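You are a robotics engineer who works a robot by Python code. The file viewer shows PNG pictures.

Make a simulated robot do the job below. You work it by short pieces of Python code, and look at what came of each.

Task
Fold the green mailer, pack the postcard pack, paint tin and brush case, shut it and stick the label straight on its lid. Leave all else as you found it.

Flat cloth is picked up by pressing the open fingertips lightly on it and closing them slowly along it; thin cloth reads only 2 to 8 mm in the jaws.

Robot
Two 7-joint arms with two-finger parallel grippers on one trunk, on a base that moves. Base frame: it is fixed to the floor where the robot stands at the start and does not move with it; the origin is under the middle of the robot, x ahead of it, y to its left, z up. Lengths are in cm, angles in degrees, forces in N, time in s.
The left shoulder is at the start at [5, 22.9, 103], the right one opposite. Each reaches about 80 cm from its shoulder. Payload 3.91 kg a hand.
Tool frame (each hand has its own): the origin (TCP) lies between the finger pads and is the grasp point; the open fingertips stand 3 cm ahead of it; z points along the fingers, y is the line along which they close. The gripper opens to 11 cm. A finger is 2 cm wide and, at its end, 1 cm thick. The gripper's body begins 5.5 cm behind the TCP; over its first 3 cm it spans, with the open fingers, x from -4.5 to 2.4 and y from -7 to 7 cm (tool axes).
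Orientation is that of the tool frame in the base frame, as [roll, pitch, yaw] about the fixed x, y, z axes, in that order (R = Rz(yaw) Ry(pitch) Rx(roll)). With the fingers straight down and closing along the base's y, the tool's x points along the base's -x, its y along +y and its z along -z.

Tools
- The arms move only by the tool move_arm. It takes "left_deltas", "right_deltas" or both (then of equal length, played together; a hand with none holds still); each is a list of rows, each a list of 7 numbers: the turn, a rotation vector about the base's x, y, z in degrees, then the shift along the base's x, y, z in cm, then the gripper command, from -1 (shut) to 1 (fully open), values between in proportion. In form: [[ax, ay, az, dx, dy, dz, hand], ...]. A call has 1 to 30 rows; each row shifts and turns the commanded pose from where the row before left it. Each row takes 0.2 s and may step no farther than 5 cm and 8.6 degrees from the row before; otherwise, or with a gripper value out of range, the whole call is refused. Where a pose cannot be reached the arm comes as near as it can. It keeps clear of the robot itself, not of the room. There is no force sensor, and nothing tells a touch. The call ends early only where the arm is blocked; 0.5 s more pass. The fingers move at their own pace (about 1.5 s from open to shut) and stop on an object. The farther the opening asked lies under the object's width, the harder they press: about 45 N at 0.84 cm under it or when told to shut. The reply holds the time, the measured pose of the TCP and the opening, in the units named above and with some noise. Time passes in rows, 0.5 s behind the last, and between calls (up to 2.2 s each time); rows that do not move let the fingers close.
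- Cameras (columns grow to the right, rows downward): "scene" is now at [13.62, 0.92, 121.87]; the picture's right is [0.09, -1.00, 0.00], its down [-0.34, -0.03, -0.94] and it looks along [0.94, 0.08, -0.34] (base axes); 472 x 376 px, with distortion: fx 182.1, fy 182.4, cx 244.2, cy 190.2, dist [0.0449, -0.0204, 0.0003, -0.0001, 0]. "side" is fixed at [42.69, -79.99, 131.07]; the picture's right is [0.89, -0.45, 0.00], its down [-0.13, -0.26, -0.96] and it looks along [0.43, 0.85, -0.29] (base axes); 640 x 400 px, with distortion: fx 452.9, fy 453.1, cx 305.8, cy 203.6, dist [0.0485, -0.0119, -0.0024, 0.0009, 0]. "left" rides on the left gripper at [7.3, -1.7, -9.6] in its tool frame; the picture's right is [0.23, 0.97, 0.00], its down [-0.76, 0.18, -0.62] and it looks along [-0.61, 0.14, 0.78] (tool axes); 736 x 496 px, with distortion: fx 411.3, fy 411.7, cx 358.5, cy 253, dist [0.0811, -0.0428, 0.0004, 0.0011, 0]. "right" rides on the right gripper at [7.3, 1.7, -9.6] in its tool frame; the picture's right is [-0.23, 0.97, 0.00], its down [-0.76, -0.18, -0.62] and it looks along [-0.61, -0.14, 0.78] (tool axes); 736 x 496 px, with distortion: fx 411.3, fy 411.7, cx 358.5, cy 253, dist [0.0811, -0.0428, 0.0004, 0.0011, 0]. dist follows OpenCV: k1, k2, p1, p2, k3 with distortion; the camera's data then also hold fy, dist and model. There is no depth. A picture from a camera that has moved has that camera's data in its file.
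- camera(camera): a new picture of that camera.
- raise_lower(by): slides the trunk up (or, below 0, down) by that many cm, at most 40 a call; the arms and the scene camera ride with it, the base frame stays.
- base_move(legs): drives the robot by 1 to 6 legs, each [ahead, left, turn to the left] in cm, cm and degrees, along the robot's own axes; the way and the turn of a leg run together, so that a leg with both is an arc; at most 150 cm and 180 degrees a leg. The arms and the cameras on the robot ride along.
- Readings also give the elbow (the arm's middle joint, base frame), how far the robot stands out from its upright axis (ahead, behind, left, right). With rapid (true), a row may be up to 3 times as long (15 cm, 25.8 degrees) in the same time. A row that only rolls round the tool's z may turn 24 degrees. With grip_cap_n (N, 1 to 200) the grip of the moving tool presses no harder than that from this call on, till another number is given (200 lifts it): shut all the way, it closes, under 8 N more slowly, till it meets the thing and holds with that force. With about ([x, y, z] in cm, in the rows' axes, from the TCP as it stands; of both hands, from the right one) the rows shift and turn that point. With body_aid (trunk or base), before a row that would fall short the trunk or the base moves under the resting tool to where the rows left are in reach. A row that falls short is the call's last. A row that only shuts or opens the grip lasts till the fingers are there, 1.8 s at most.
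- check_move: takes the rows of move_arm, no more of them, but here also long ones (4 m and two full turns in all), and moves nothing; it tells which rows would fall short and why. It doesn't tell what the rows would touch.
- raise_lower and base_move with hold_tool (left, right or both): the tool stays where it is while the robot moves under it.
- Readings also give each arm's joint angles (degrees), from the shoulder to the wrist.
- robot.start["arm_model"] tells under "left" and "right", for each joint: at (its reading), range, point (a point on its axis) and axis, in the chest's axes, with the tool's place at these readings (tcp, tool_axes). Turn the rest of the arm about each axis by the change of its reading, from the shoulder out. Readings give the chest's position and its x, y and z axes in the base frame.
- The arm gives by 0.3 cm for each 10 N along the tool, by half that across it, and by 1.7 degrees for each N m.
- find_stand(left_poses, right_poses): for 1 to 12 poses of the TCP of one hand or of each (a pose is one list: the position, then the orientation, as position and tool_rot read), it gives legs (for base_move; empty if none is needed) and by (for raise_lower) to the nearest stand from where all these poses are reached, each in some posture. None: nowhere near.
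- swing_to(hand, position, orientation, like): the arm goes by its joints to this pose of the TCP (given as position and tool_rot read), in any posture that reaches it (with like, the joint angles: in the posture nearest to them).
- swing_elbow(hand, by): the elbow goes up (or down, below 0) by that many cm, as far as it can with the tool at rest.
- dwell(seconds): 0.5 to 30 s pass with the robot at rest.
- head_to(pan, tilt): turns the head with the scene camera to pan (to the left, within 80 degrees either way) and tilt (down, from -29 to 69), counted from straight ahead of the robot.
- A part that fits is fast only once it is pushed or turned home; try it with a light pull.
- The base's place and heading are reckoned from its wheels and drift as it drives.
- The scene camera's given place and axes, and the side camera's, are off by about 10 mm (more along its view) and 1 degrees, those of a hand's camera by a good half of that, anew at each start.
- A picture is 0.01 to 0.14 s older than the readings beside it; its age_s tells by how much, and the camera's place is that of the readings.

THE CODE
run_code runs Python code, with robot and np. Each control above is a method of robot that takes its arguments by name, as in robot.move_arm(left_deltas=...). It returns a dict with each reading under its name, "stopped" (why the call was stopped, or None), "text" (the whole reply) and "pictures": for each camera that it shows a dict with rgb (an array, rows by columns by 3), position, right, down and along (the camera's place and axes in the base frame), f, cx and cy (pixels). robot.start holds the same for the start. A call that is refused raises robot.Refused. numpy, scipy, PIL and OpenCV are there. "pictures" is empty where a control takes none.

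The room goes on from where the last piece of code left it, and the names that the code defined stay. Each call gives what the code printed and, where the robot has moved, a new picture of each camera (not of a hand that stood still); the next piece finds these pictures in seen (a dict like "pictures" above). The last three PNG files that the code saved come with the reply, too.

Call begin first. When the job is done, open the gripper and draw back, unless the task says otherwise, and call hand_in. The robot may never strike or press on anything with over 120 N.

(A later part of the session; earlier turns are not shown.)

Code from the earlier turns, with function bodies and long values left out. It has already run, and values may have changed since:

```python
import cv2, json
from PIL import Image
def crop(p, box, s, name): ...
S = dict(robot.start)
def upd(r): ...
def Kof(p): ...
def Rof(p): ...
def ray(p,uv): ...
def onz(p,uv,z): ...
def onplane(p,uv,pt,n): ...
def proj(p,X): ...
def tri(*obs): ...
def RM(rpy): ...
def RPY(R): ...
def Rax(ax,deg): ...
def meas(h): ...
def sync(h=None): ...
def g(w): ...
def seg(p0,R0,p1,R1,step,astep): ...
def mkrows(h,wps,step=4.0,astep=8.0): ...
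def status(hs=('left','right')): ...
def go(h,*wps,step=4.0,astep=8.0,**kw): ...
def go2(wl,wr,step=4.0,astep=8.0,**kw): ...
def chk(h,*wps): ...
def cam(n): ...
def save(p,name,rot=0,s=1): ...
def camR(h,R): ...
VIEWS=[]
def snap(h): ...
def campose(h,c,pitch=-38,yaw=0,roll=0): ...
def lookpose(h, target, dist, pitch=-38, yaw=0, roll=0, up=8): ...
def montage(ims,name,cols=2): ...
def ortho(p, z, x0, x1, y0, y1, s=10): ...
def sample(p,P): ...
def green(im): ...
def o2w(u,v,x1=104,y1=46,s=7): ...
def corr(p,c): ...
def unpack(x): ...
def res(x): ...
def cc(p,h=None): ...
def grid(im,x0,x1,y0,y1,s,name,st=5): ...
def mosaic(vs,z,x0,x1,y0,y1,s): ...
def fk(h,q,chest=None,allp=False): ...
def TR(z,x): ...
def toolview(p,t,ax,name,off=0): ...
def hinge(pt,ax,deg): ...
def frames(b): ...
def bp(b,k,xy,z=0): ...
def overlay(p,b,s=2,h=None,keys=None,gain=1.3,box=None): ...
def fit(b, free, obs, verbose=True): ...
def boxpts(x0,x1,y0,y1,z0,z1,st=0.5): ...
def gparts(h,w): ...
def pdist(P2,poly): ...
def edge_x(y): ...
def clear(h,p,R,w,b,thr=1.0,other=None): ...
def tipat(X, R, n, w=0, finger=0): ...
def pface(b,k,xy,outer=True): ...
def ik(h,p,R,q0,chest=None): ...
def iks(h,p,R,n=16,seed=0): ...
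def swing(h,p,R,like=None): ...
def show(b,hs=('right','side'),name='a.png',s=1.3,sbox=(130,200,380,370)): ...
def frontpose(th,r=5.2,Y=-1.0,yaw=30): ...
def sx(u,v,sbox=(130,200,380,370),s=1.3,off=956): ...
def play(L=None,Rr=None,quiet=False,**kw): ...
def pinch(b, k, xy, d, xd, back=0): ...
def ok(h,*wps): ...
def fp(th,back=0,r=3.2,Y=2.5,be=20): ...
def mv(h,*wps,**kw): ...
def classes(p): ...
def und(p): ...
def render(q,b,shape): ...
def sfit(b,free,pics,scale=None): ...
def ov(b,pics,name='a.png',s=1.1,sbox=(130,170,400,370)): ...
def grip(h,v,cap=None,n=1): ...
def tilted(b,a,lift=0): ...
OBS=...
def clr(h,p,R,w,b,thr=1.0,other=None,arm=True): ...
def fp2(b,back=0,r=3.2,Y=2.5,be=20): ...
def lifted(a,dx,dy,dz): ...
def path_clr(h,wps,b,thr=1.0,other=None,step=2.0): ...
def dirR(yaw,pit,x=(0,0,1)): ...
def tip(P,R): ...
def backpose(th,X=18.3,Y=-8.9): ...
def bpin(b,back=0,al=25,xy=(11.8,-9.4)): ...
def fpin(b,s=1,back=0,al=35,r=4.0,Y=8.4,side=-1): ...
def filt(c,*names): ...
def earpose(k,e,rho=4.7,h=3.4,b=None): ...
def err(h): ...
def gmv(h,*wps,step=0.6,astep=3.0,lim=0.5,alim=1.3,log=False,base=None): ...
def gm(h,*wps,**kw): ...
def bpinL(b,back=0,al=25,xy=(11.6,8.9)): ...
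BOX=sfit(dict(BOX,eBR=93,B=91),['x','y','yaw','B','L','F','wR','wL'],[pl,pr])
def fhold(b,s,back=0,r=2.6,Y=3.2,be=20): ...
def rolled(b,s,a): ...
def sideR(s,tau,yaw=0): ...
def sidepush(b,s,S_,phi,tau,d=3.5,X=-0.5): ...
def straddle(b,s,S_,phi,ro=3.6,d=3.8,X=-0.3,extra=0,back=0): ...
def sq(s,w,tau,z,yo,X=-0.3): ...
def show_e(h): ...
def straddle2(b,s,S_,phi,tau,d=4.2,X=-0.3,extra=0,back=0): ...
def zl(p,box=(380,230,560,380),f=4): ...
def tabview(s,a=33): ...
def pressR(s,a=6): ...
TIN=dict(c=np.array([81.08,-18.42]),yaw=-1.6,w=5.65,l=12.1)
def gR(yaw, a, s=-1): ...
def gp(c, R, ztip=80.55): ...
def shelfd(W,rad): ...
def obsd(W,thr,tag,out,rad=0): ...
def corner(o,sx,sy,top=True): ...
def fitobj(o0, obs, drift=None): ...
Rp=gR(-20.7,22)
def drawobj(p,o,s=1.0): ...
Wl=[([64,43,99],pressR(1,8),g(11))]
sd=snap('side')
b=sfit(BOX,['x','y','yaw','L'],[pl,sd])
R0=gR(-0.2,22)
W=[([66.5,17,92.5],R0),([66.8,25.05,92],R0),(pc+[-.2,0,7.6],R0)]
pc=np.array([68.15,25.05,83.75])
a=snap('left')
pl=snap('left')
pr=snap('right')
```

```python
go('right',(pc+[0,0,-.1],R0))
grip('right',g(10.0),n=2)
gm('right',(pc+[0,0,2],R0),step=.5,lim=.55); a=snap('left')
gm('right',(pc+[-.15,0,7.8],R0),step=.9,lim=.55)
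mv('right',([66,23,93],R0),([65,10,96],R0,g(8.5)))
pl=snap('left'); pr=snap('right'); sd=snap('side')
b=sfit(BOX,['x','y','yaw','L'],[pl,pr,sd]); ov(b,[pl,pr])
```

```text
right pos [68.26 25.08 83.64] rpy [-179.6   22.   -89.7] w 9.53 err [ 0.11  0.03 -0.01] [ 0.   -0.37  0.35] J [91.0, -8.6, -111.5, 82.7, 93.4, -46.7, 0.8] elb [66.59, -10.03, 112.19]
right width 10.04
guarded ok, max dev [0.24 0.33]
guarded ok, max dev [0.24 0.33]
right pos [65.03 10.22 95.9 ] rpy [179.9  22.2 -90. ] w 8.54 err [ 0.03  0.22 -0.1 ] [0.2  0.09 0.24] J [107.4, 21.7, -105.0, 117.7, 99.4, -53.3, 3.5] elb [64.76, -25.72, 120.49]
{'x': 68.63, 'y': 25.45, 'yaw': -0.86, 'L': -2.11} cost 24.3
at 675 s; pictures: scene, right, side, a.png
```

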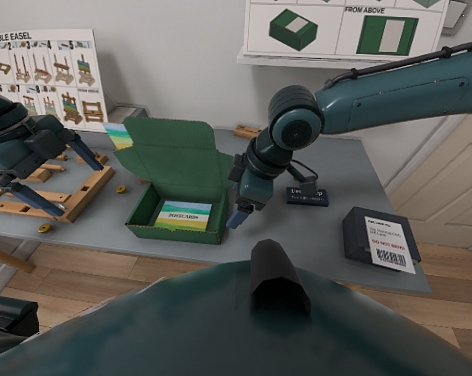

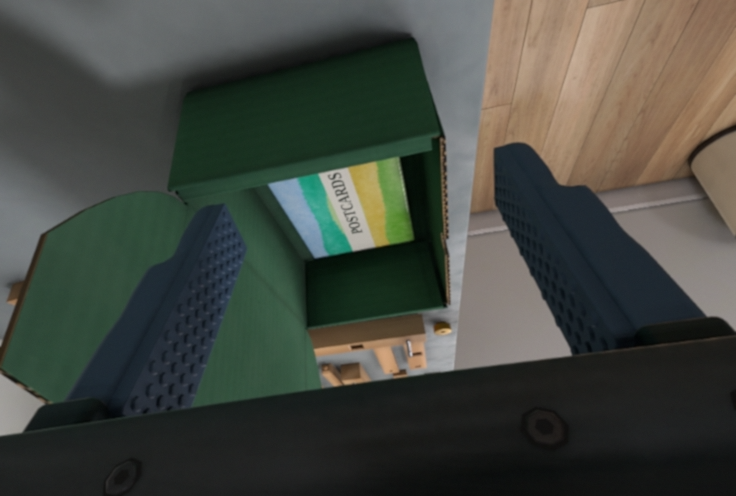

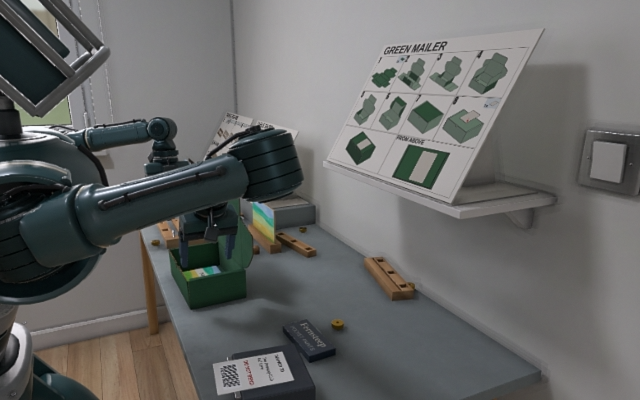

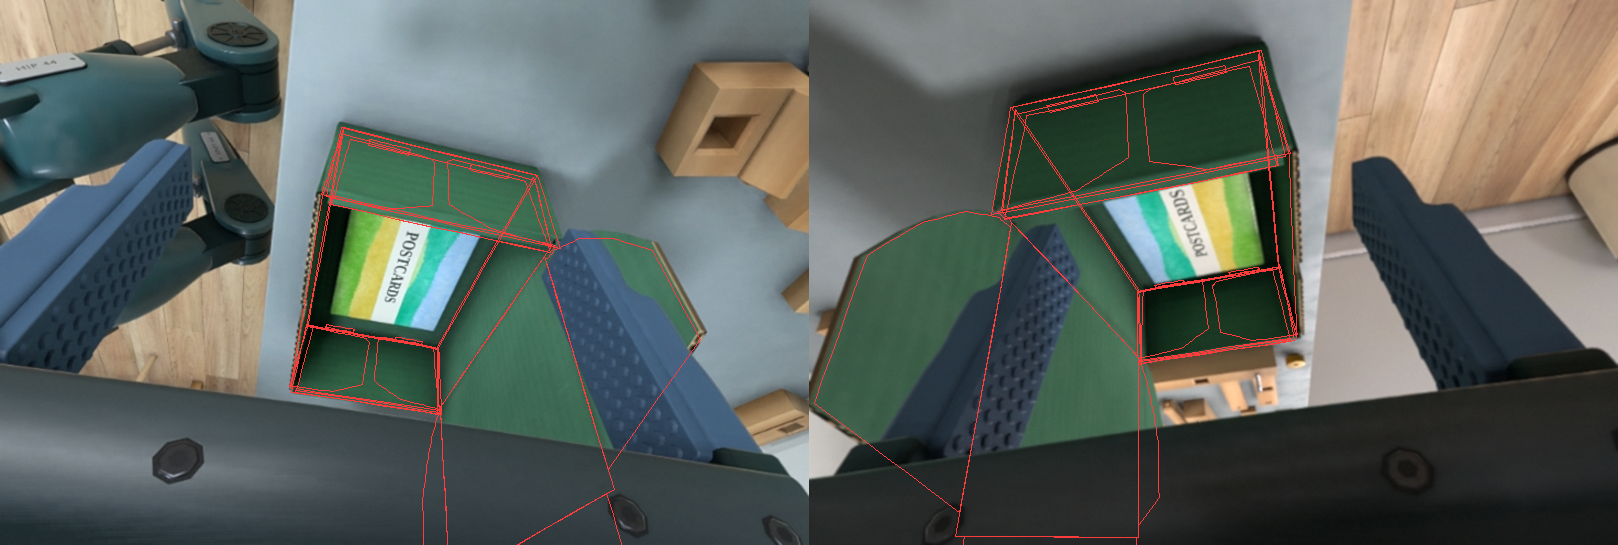

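```python
BOX.update(x=68.7,y=25.7,yaw=-.3,L=0,F=86.5)
upd(robot.head_to(pan=60,tilt=30)); sc=snap('scene'); upd(robot.head_to(pan=5,tilt=45))
Rt=gR(-1,8)
W=[([68,-4,96],R0,g(11)),([78,-14,92],Rt,g(11))]; path_clr('right',W,BOX,2); mv('right',*W)
t1=snap('right')
Image.fromarray(cv2.resize(sc['rgb'][120:300,120:400],None,fx=5,fy=5,interpolation=cv2.INTER_CUBIC)).save('a.png')
Image.fromarray(ortho(cc(t1),81.85,70,92,-20,2,30)).save('b.png')
```

```text
right {}
right pos [ 78.2  -13.96  91.87] rpy [179.9   8.1 -90.6] w 11.01 err [ 0.2   0.04 -0.13] [0.1  0.1  0.41] J [104.6, 47.3, -113.1, 100.8, 103.0, -69.9, -40.0] elb [58.26, -38.01, 117.55]
at 681 s; pictures: scene, right, side, a.png, b.png
```

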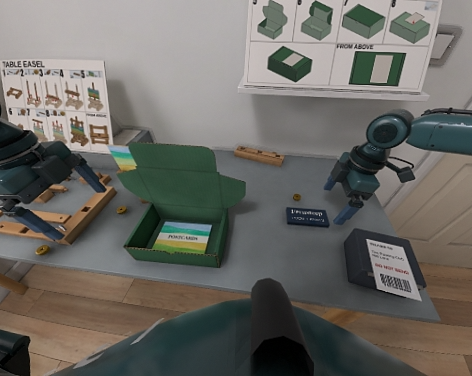

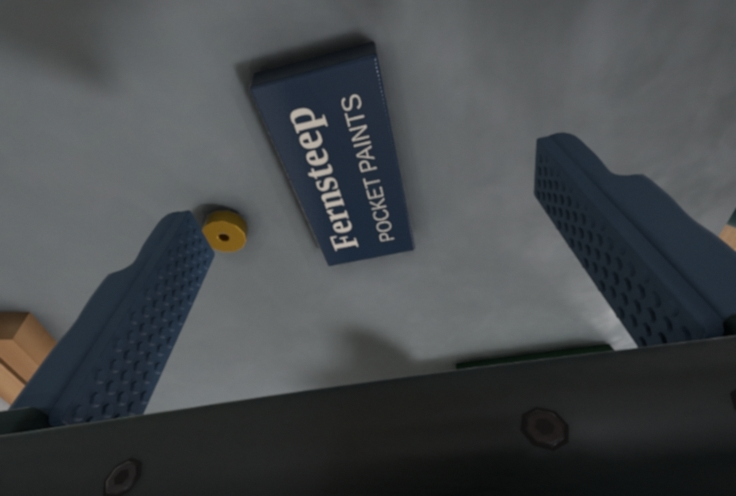

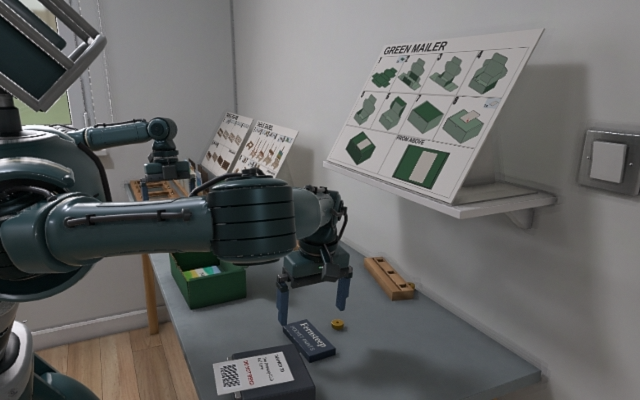

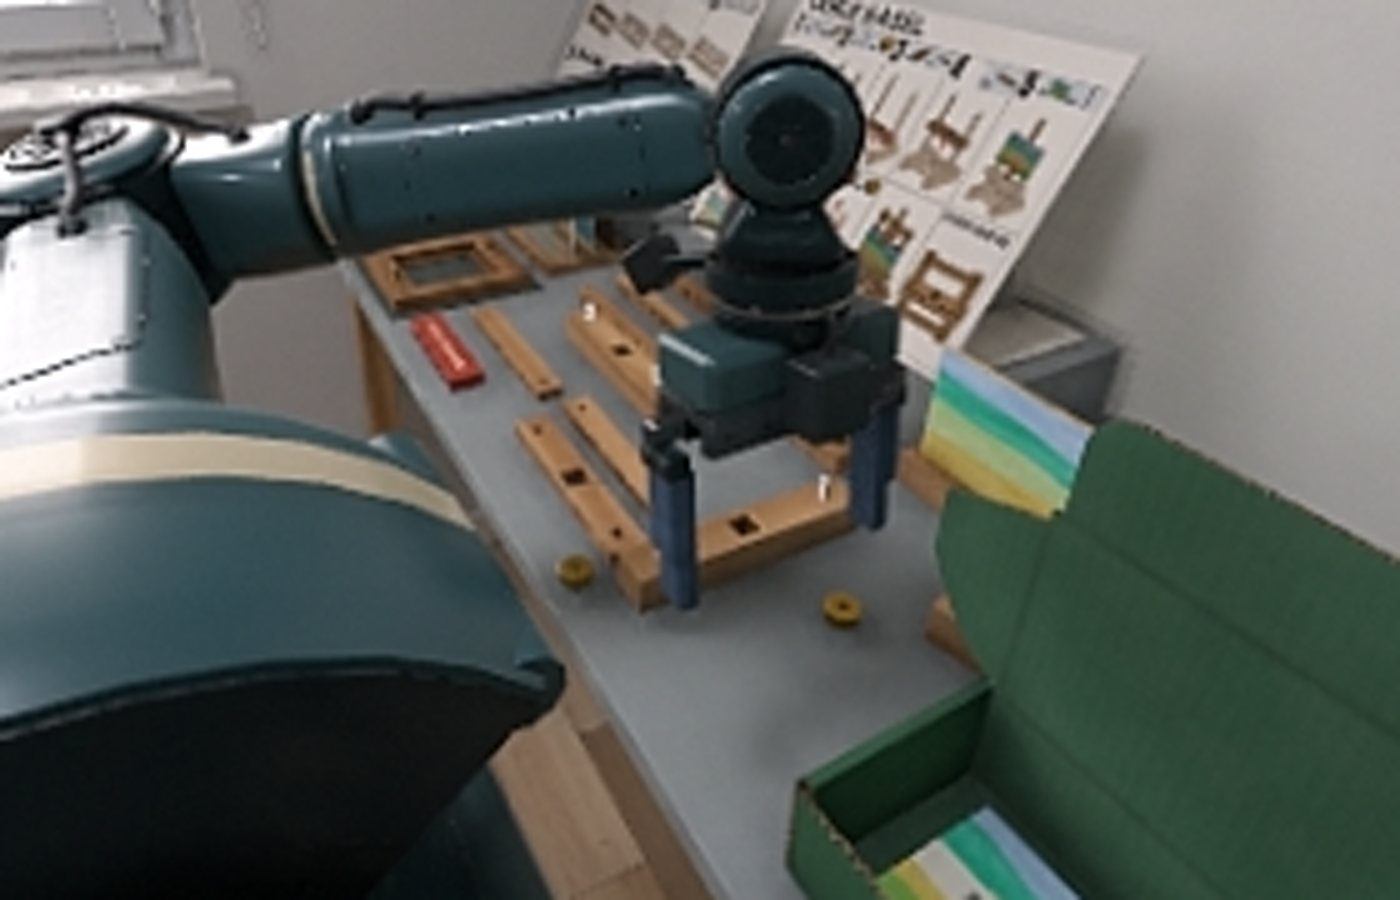

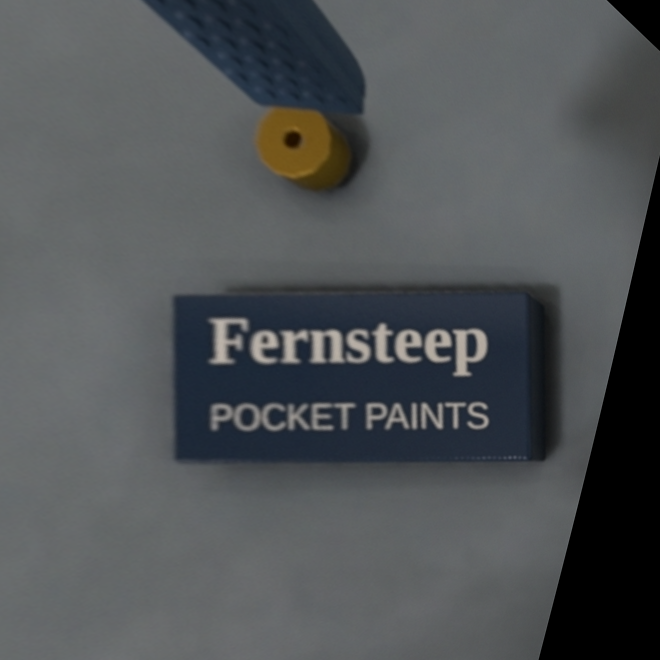

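```python
for uv in ((410,320),(440,313),(485,370),(452,378)): print(onz(sc,(120+uv[0]/5,120+uv[1]/5),81.7))
TIN.update(c=np.array([79.43,-9.75]),yaw=.4,w=5.55,l=11.9); OBS['tin']=(76.6,82.3,-15.8,-3.7,81.9); OBS.pop('cards',None)
Rt=gR(.4,8); pg=gp(TIN['c'],Rt,80.4)+[-.15,0,0]
mv('right',(pg+[0,0,3],Rt,g(7.8)),step=2.5)
t2=snap('right'); o=np.array([*TIN['c'],.4,5.55,11.9,81.8,80.05])
Image.fromarray(drawobj(t2,o,1.4)).save('a.png')
```

```text
[ 63.07 104.74  81.7 ]
[ 66.54 104.7   81.7 ]
[66.19 90.61 81.7 ]
[62.76 90.8  81.7 ]
right pos [ 79.19 -10.02  86.43] rpy [180.    8.1 -89.4] w 8.16 err [-0.09  0.04 -0.09] [0.1 0.  0.2] J [98.9, 38.6, -115.4, 95.5, 100.8, -63.4, -38.0] elb [61.37, -34.59, 115.29]
at 682 s; pictures: scene, right, side, a.png
```

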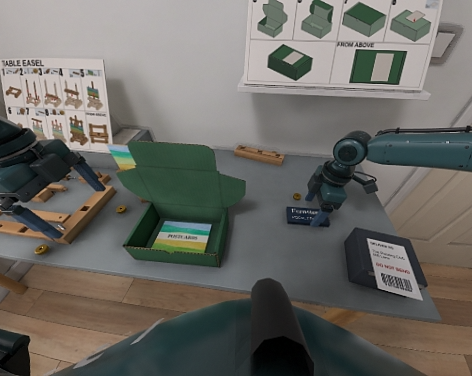

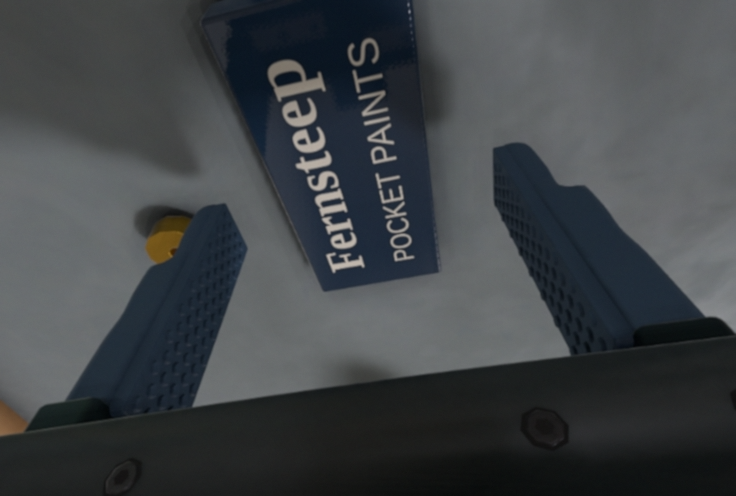

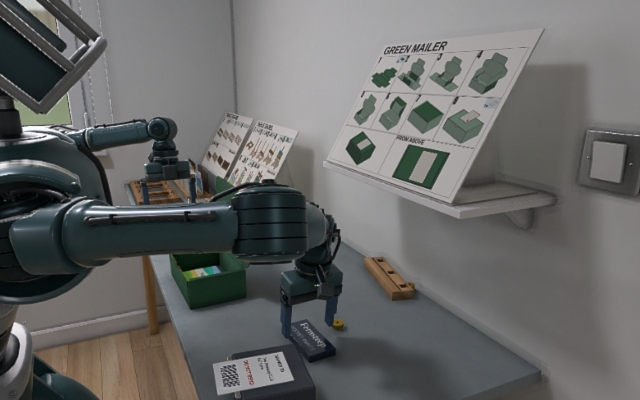

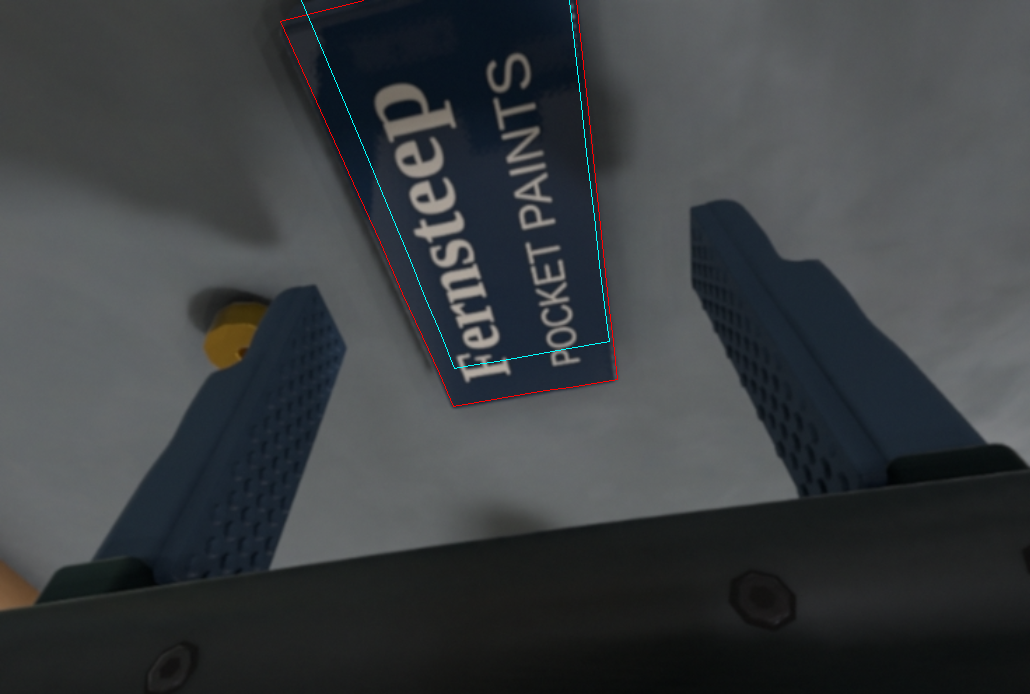

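```python
pg=gp(TIN['c'],Rt,80.4)
gm('right',(pg,Rt),step=.8,lim=.55)
grip('right',-1,cap=25); pgrasp=meas('right')[0]; print(pgrasp)
a=snap('right')
mv('right',(pg+[0,0,1.5],Rt),(pg+[-3,1,8],Rt),step=2)
R8=gR(-.3,8)
W=[([68,2,93],R8),([66.5,12,93],R8),([67,25.4,92.5],R8)]; path_clr('right',W,BOX,1.5,other=(*meas('left'),11)); mv('right',*W,step=3)
pl=snap('left'); pr=snap('right'); ov(BOX,[pl,pr])
```

```text
guarded ok, max dev [0.27 0.26]
right width 5.75
[ 79.62 -10.01  83.35]
right pos [76.52 -9.02 91.4 ] rpy [180.    8.  -89.4] w 5.71 err [ 0.09  0.04 -0.12] [0.  0.  0.2] J [104.8, 41.6, -112.7, 103.9, 102.4, -68.4, -32.5] elb [60.08, -35.85, 117.78]
right {'hands': (11.0, 2)}
right pos [67.04 25.5  92.42] rpy [180.    7.9 -90. ] w 5.71 err [ 0.04  0.1  -0.08] [-0.1  0.   0.3] J [101.7, -15.2, -103.5, 77.5, 105.0, -68.8, -0.1] elb [64.87, -6.44, 117.52]
at 690 s; pictures: scene, right, side, a.png
```

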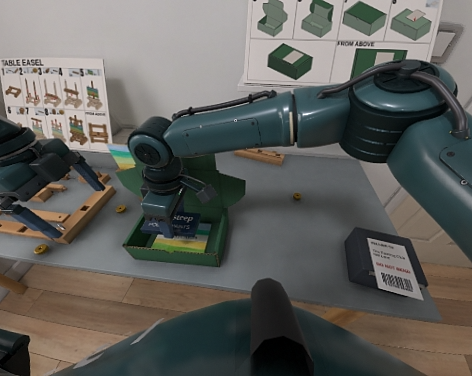

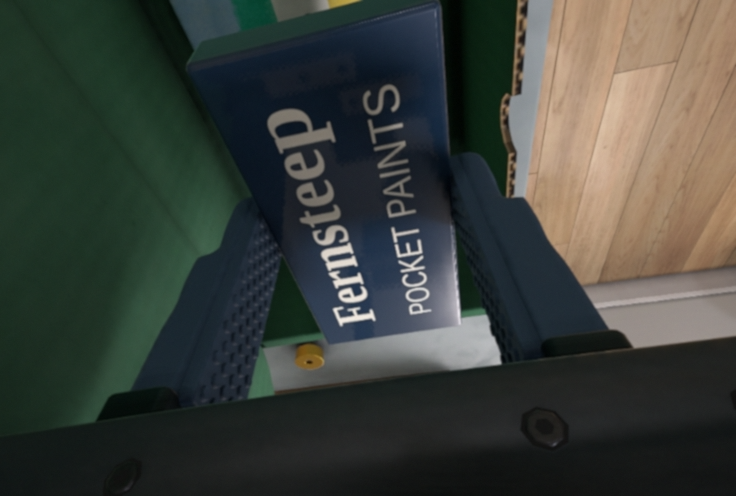

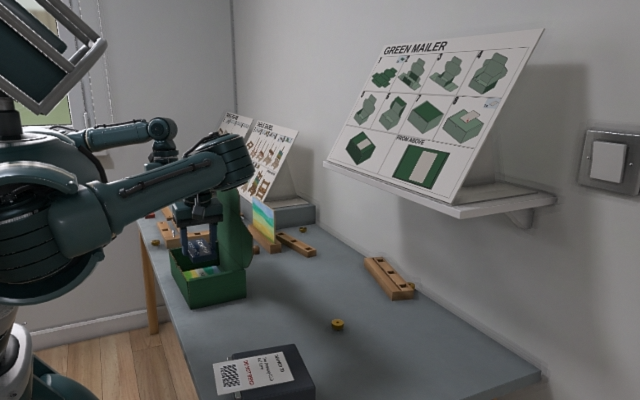

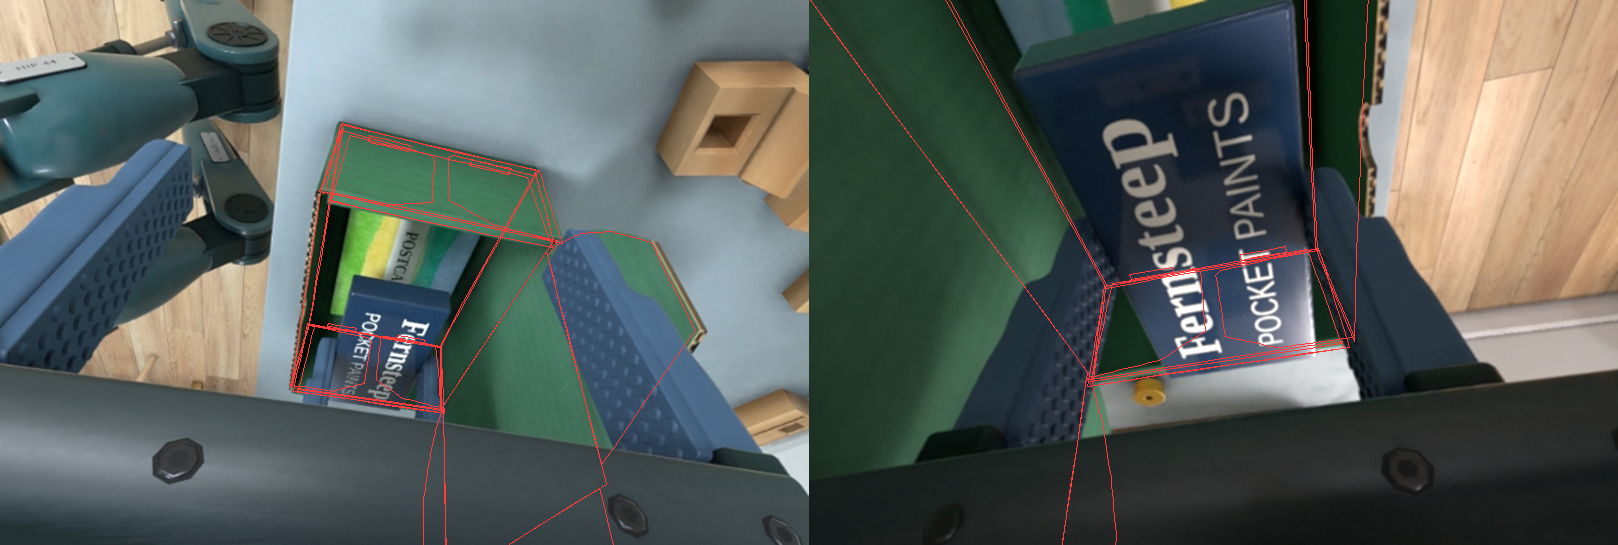

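```python
pc=np.array([68.55,25.4,84.8])
W=[(pc+[-.4,0,5],R8),(pc+[0,0,.8],R8)]; path_clr('right',W,BOX,1.0)
gm('right',*W,step=.9,lim=.55)
zs=[]
for dz in (.5,.3,.1,-.1,-.3,-.5):
    go('right',(pc+[0,0,dz],R8)); zs.append(meas('right')[0][2])
    if err('right')[0][2]>.15 and len(zs)>1 and zs[-2]-zs[-1]<.08: break
go('right',(pc+[0,0,dz+.15],R8))
grip('right',g(7.0),n=2)
gm('right',(pc+[-.1,0,2.5],R8),step=.8,lim=.55)
mv('right',(pc+[-.8,0,7.5],R8),([66,20,94],R8),([63,5,100],R8,g(3)))
pl=snap('left'); pr=snap('right'); ov(BOX,[pl,pr])
```

```text
right {'body:L': (0.66, 1), 'body:T': (0.94, 0)}
guarded ok, max dev [0.39 0.45]
right pos [68.67 25.48 85.31] rpy [-180.     7.8  -90.1] w 5.71 err [0.12 0.08 0.01] [-0.2  0.   0.2] J [93.0, -17.1, -109.8, 71.7, 100.2, -63.5, -3.2] elb [65.2, -5.64, 113.59]
right pos [68.65 25.52 85.29] rpy [179.9   7.9 -90.1] w 5.71 err [0.1  0.12 0.19] [-0.1   0.1   0.21] J [92.9, -17.1, -109.8, 71.7, 100.1, -63.4, -3.2] elb [65.41, -5.46, 113.06]
right pos [68.65 25.51 85.29] rpy [179.9   7.9 -90.1] w 5.71 err [0.1  0.11 0.04] [-0.1   0.1   0.21] J [92.9, -17.1, -109.8, 71.7, 100.1, -63.4, -3.2] elb [65.41, -5.46, 113.06]
right width 7.01
guarded ok, max dev [0.26 0.26]
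right pos [ 63.17   5.15 100.11] rpy [-179.9    8.2  -90.2] w 3.29 err [0.17 0.15 0.11] [ 0.2  -0.1   0.09] J [114.2, 23.9, -100.1, 121.0, 108.4, -70.9, 4.1] elb [62.88, -27.39, 124.0]
at 703 s; pictures: scene, right, side, a.png
```

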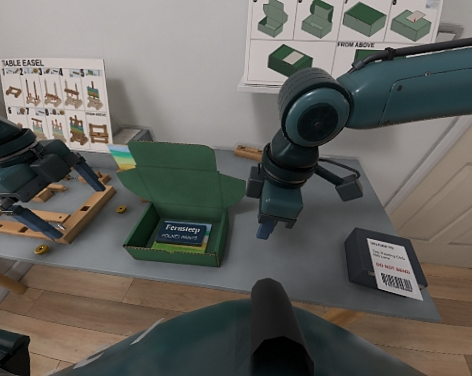

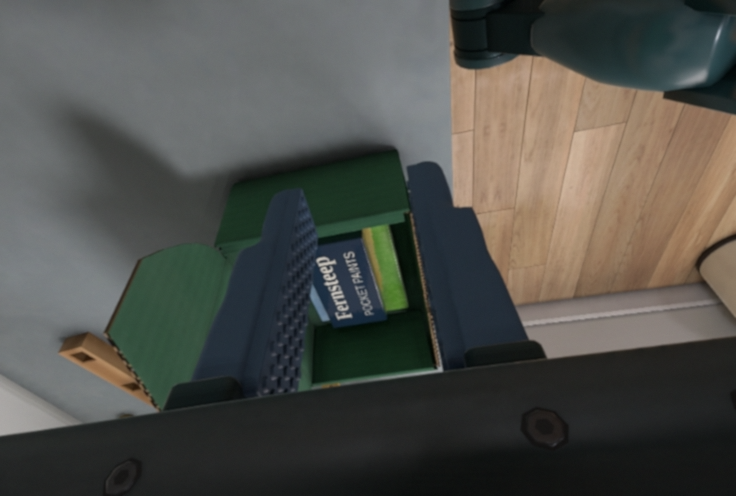

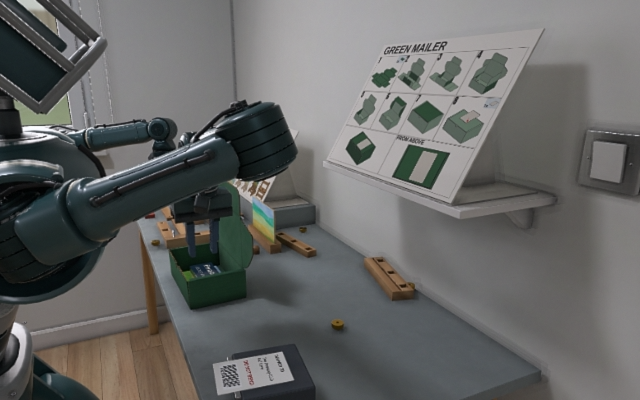

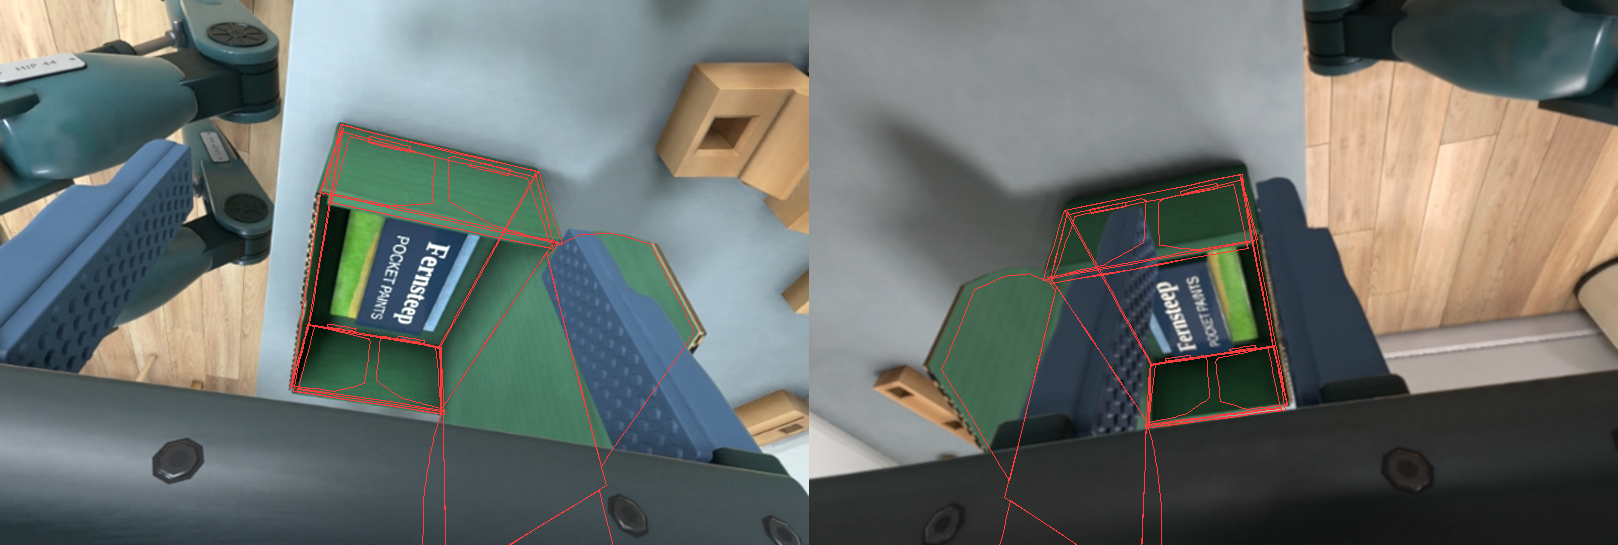

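```python
mv('left',([58,42,104],pressR(1,5),g(7)))
mv('right',([58,-10,104],gR(0,5),g(3)))
upd(robot.head_to(pan=80,tilt=35)); sc=snap('scene'); upd(robot.head_to(pan=20,tilt=45))
Image.fromarray(cv2.resize(sc['rgb'],None,fx=2.5,fy=2.5,interpolation=cv2.INTER_CUBIC)).save('a.png')
v=[v for v in VIEWS if v['h']=='right' and abs(v['position'][1]+2)<3 and abs(v['position'][2]-99)<2.5][-1]
print(v['position']); 
for uv in ((692,162),(736,240),(736,135)): print(onz(cc(v),uv,0),onz(cc(v),uv,25))
```

```text
left pos [ 57.95  41.89 104.33] rpy [179.6   5.   90.1] w 9.4 err [-0.05 -0.11  0.33] [ 0.   -0.4   0.13] J [99.3, 94.8, -73.8, 132.2, 111.0, -105.7, -48.9] elb [35.17, 60.33, 112.28]
right pos [ 57.94  -9.97 104.09] rpy [-179.8    5.4  -89.6] w 3.04 err [-0.06  0.03  0.09] [ 0.4  -0.2   0.38] J [122.6, 56.3, -97.2, 140.1, 117.4, -84.0, -7.6] elb [52.41, -41.1, 122.5]
[64.23 -2.27 99.13]
[-40.45 141.     0.  ] [-13.93 104.8   25.  ]
[-92.29 215.42   0.  ] [-52.64 160.38  25.  ]
[-49.26 129.84   0.  ] [-20.51  96.47  25.  ]
at 709 s; pictures: scene, right, left, side, a.png
```

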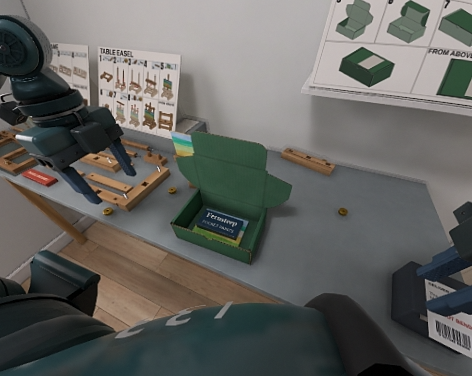

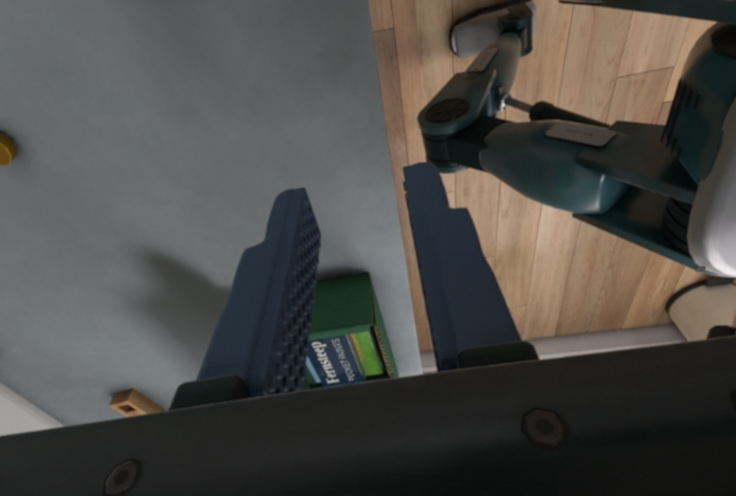

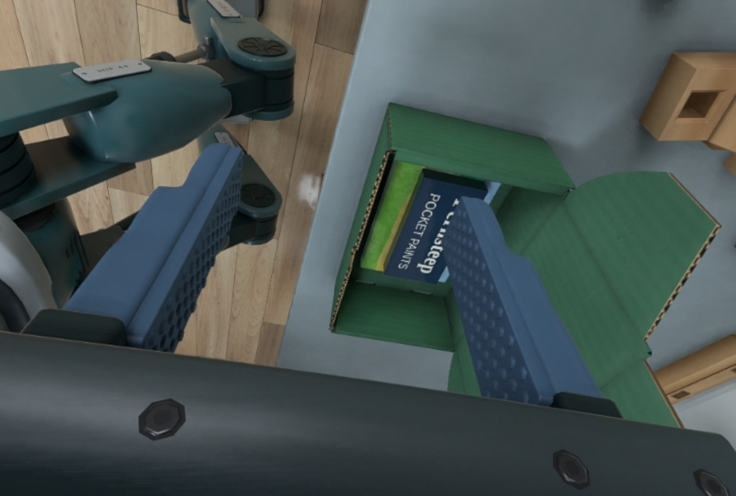

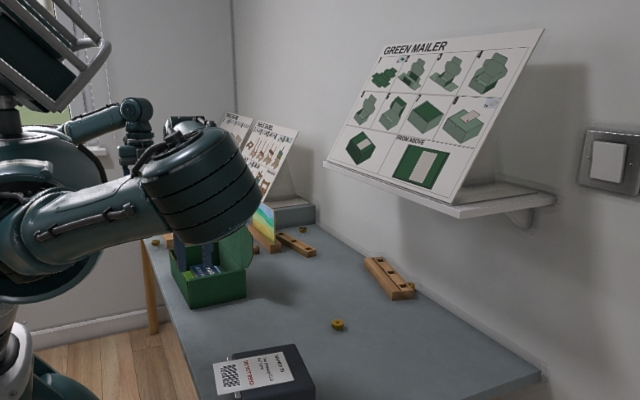

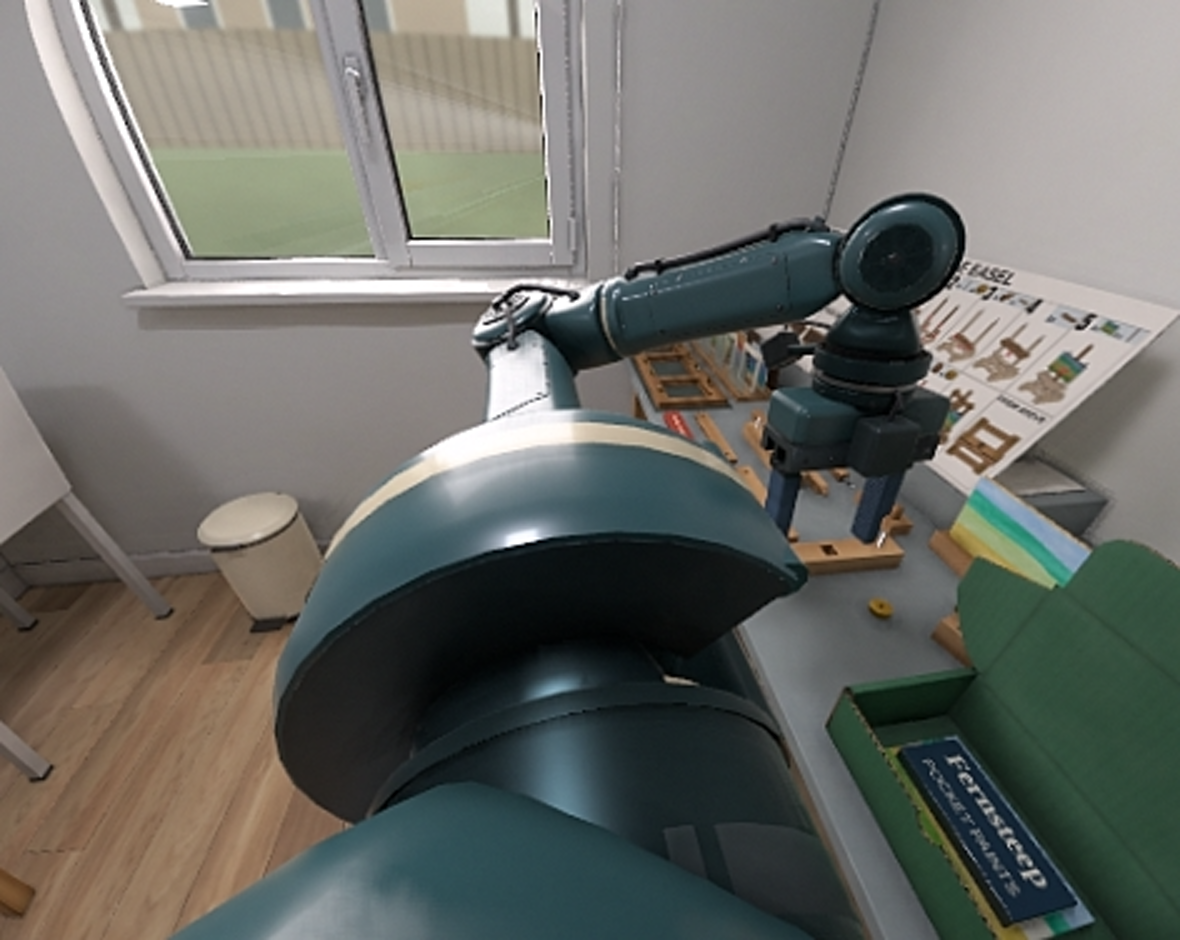

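```python
r=upd(robot.base_move(legs=[[0,54,0]])); print(r['stopped'],S['robot x, y, heading']); sync(); status()
W=[([64,104,96],pressR(1,0),g(11))]; print(ok('left',*W)); mv('left',*W)
c1=snap('left')
Image.fromarray(ortho(cc(c1),81.6,56,80,84,114,28)).save('a.png')
```

```text
None [31.02, 61.07, 0.2]
left pos [ 58.03  96.62 104.24] rpy [180.    5.   89.8] w 6.98 err [0. 0. 0.] [0. 0. 0.] J [99.1, 94.7, -73.8, 132.0, 110.9, -105.7, -49.0] elb [35.09, 114.87, 112.76]
right pos [ 57.75  44.86 103.9 ] rpy [179.8   5.  -90. ] w 3.04 err [0. 0. 0.] [0. 0. 0.] J [122.6, 55.9, -97.2, 139.8, 117.6, -84.2, -7.4] elb [51.84, 13.25, 122.29]
True
left pos [ 63.66 104.19  95.78] rpy [179.9   0.   89.7] w 11.02 err [-0.34  0.19 -0.22] [-0.  -0.1 -0.3] J [87.7, 94.0, -83.1, 118.8, 92.4, -93.9, -65.4] elb [35.57, 115.05, 112.67]
at 715 s; pictures: scene, right, left, side, a.png
```

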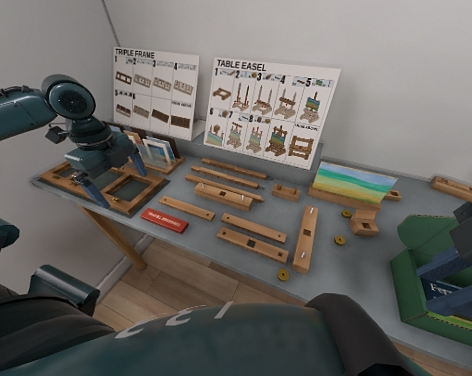

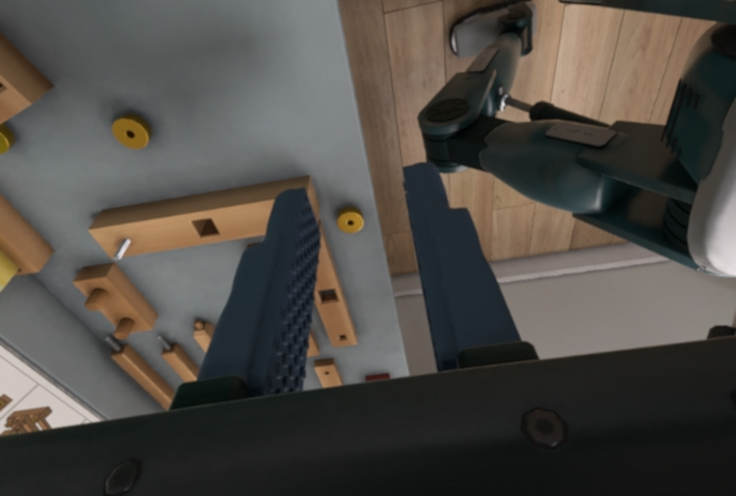

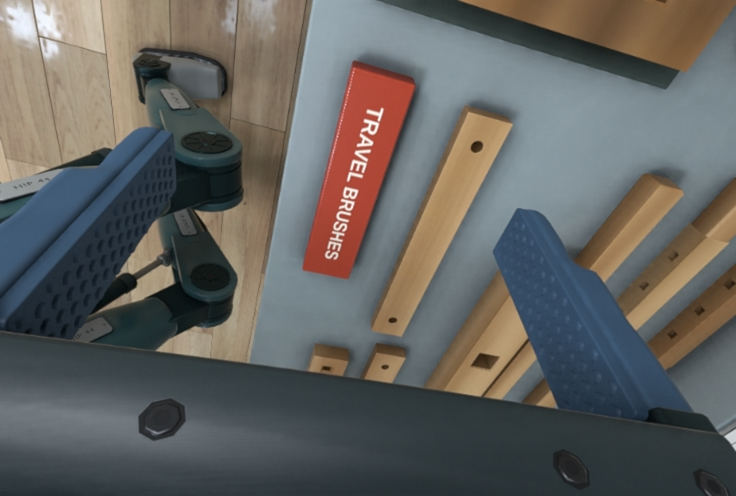

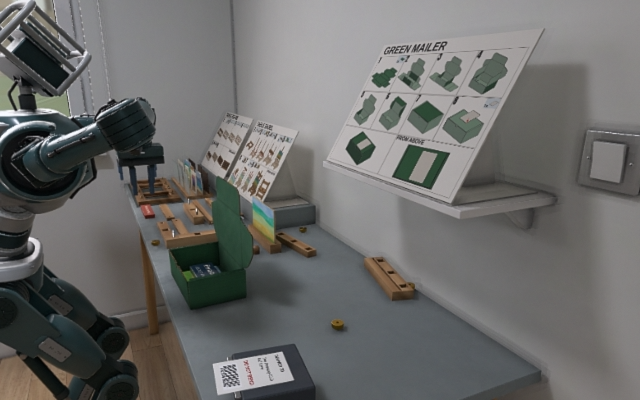

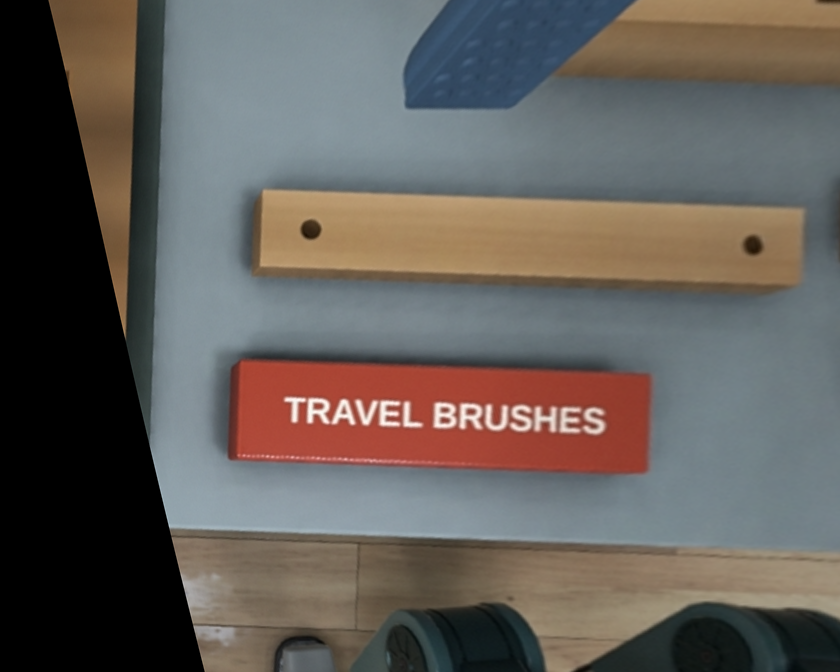

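```python
CASE=dict(c=np.array([65.13,98.15]),yaw=-2.0,w=3.53,l=14.7)
Rc=gR(-2,6,1); pg=gp(CASE['c'],Rc,80.4)
mv('left',(pg+[0,1,7],Rc,g(5.6)),(pg+[0,0,2.8],Rc,g(5.6)),step=2.5); grip('left',g(5.6))
c2=snap('left')
a,b_=cc(c1),cc(c2)
o=np.array([*CASE['c'],-2,3.53,14.7,81.6,80.05])
Image.fromarray(drawobj(c2,o,1.4)).save('a.png')
```

```text
left pos [65.14 98.53 86.12] rpy [179.9   6.   88. ] w 6.57 err [ 0.    0.15 -0.17] [-0.   -0.1   0.01] J [76.6, 86.7, -90.5, 119.0, 87.8, -75.3, -60.3] elb [39.4, 114.68, 111.41]
left width 5.65
at 718 s; pictures: scene, left, side, a.png
```

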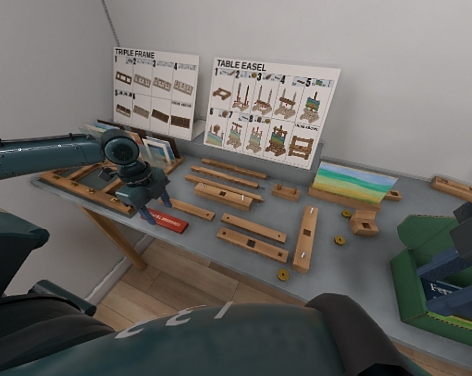

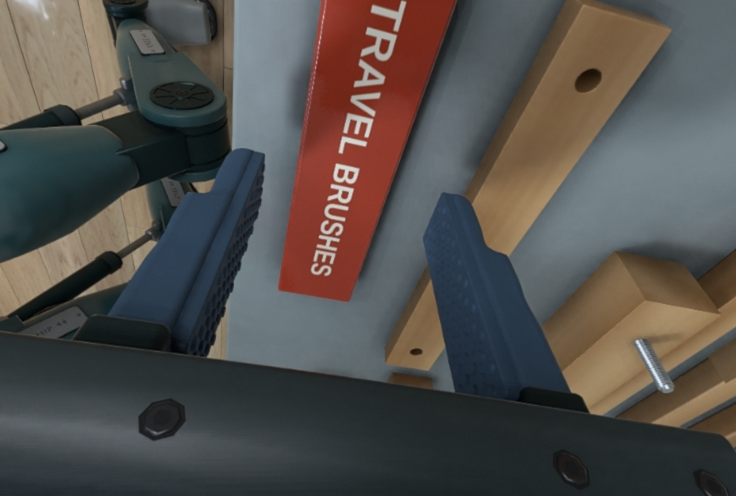

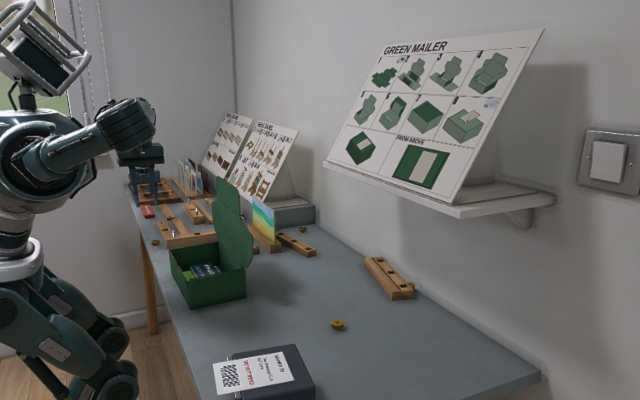

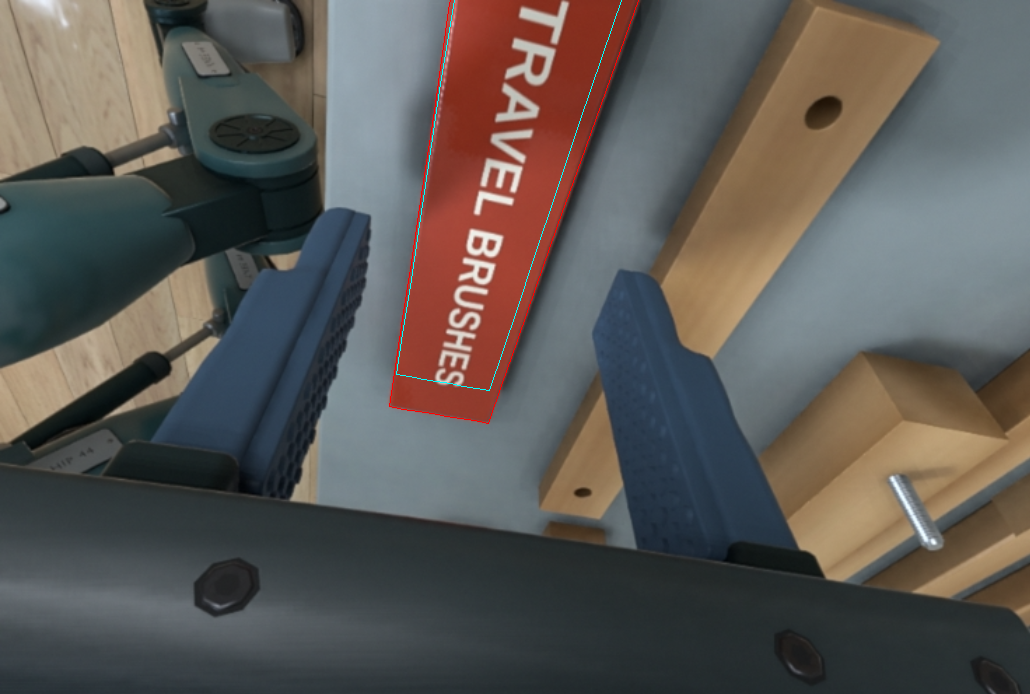

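```python
gm('left',(pg+[0,0,.15],Rc),step=.7,lim=.55)
grip('left',-1,cap=25); pgr=meas('left')[0]; print(pgr)
mv('left',(pg+[0,0,2],Rc),(pg+[-1,0,10],Rc),([59,92,102],gR(0,6,1)),step=2.5)
status()
```

```text
guarded ok, max dev [0.17 0.13]
left width 3.46
[65.09 98.38 83.68]
left pos [ 59.    92.05 101.88] rpy [179.9   5.9  89.7] w 3.46 err [ 0.    0.05 -0.12] [ 0.1  -0.1  -0.29] J [90.1, 88.1, -69.6, 136.0, 108.8, -99.6, -39.8] elb [38.51, 114.84, 113.1]
left pos [ 59.    92.05 101.88] rpy [179.9   5.9  89.7] w 3.46 err [ 0.    0.05 -0.12] [ 0.1  -0.1  -0.29] J [90.1, 88.1, -69.6, 136.0, 108.8, -99.6, -39.8] elb [38.51, 114.84, 113.1]
right pos [ 57.75  44.82 103.9 ] rpy [179.8   5.1 -90. ] w 3.04 err [ 0.   -0.04  0.  ] [ 0.1 -0.   0. ] J [122.6, 55.9, -97.2, 139.8, 117.6, -84.2, -7.4] elb [51.84, 13.25, 122.29]
at 724 s; pictures: scene, left, side
```

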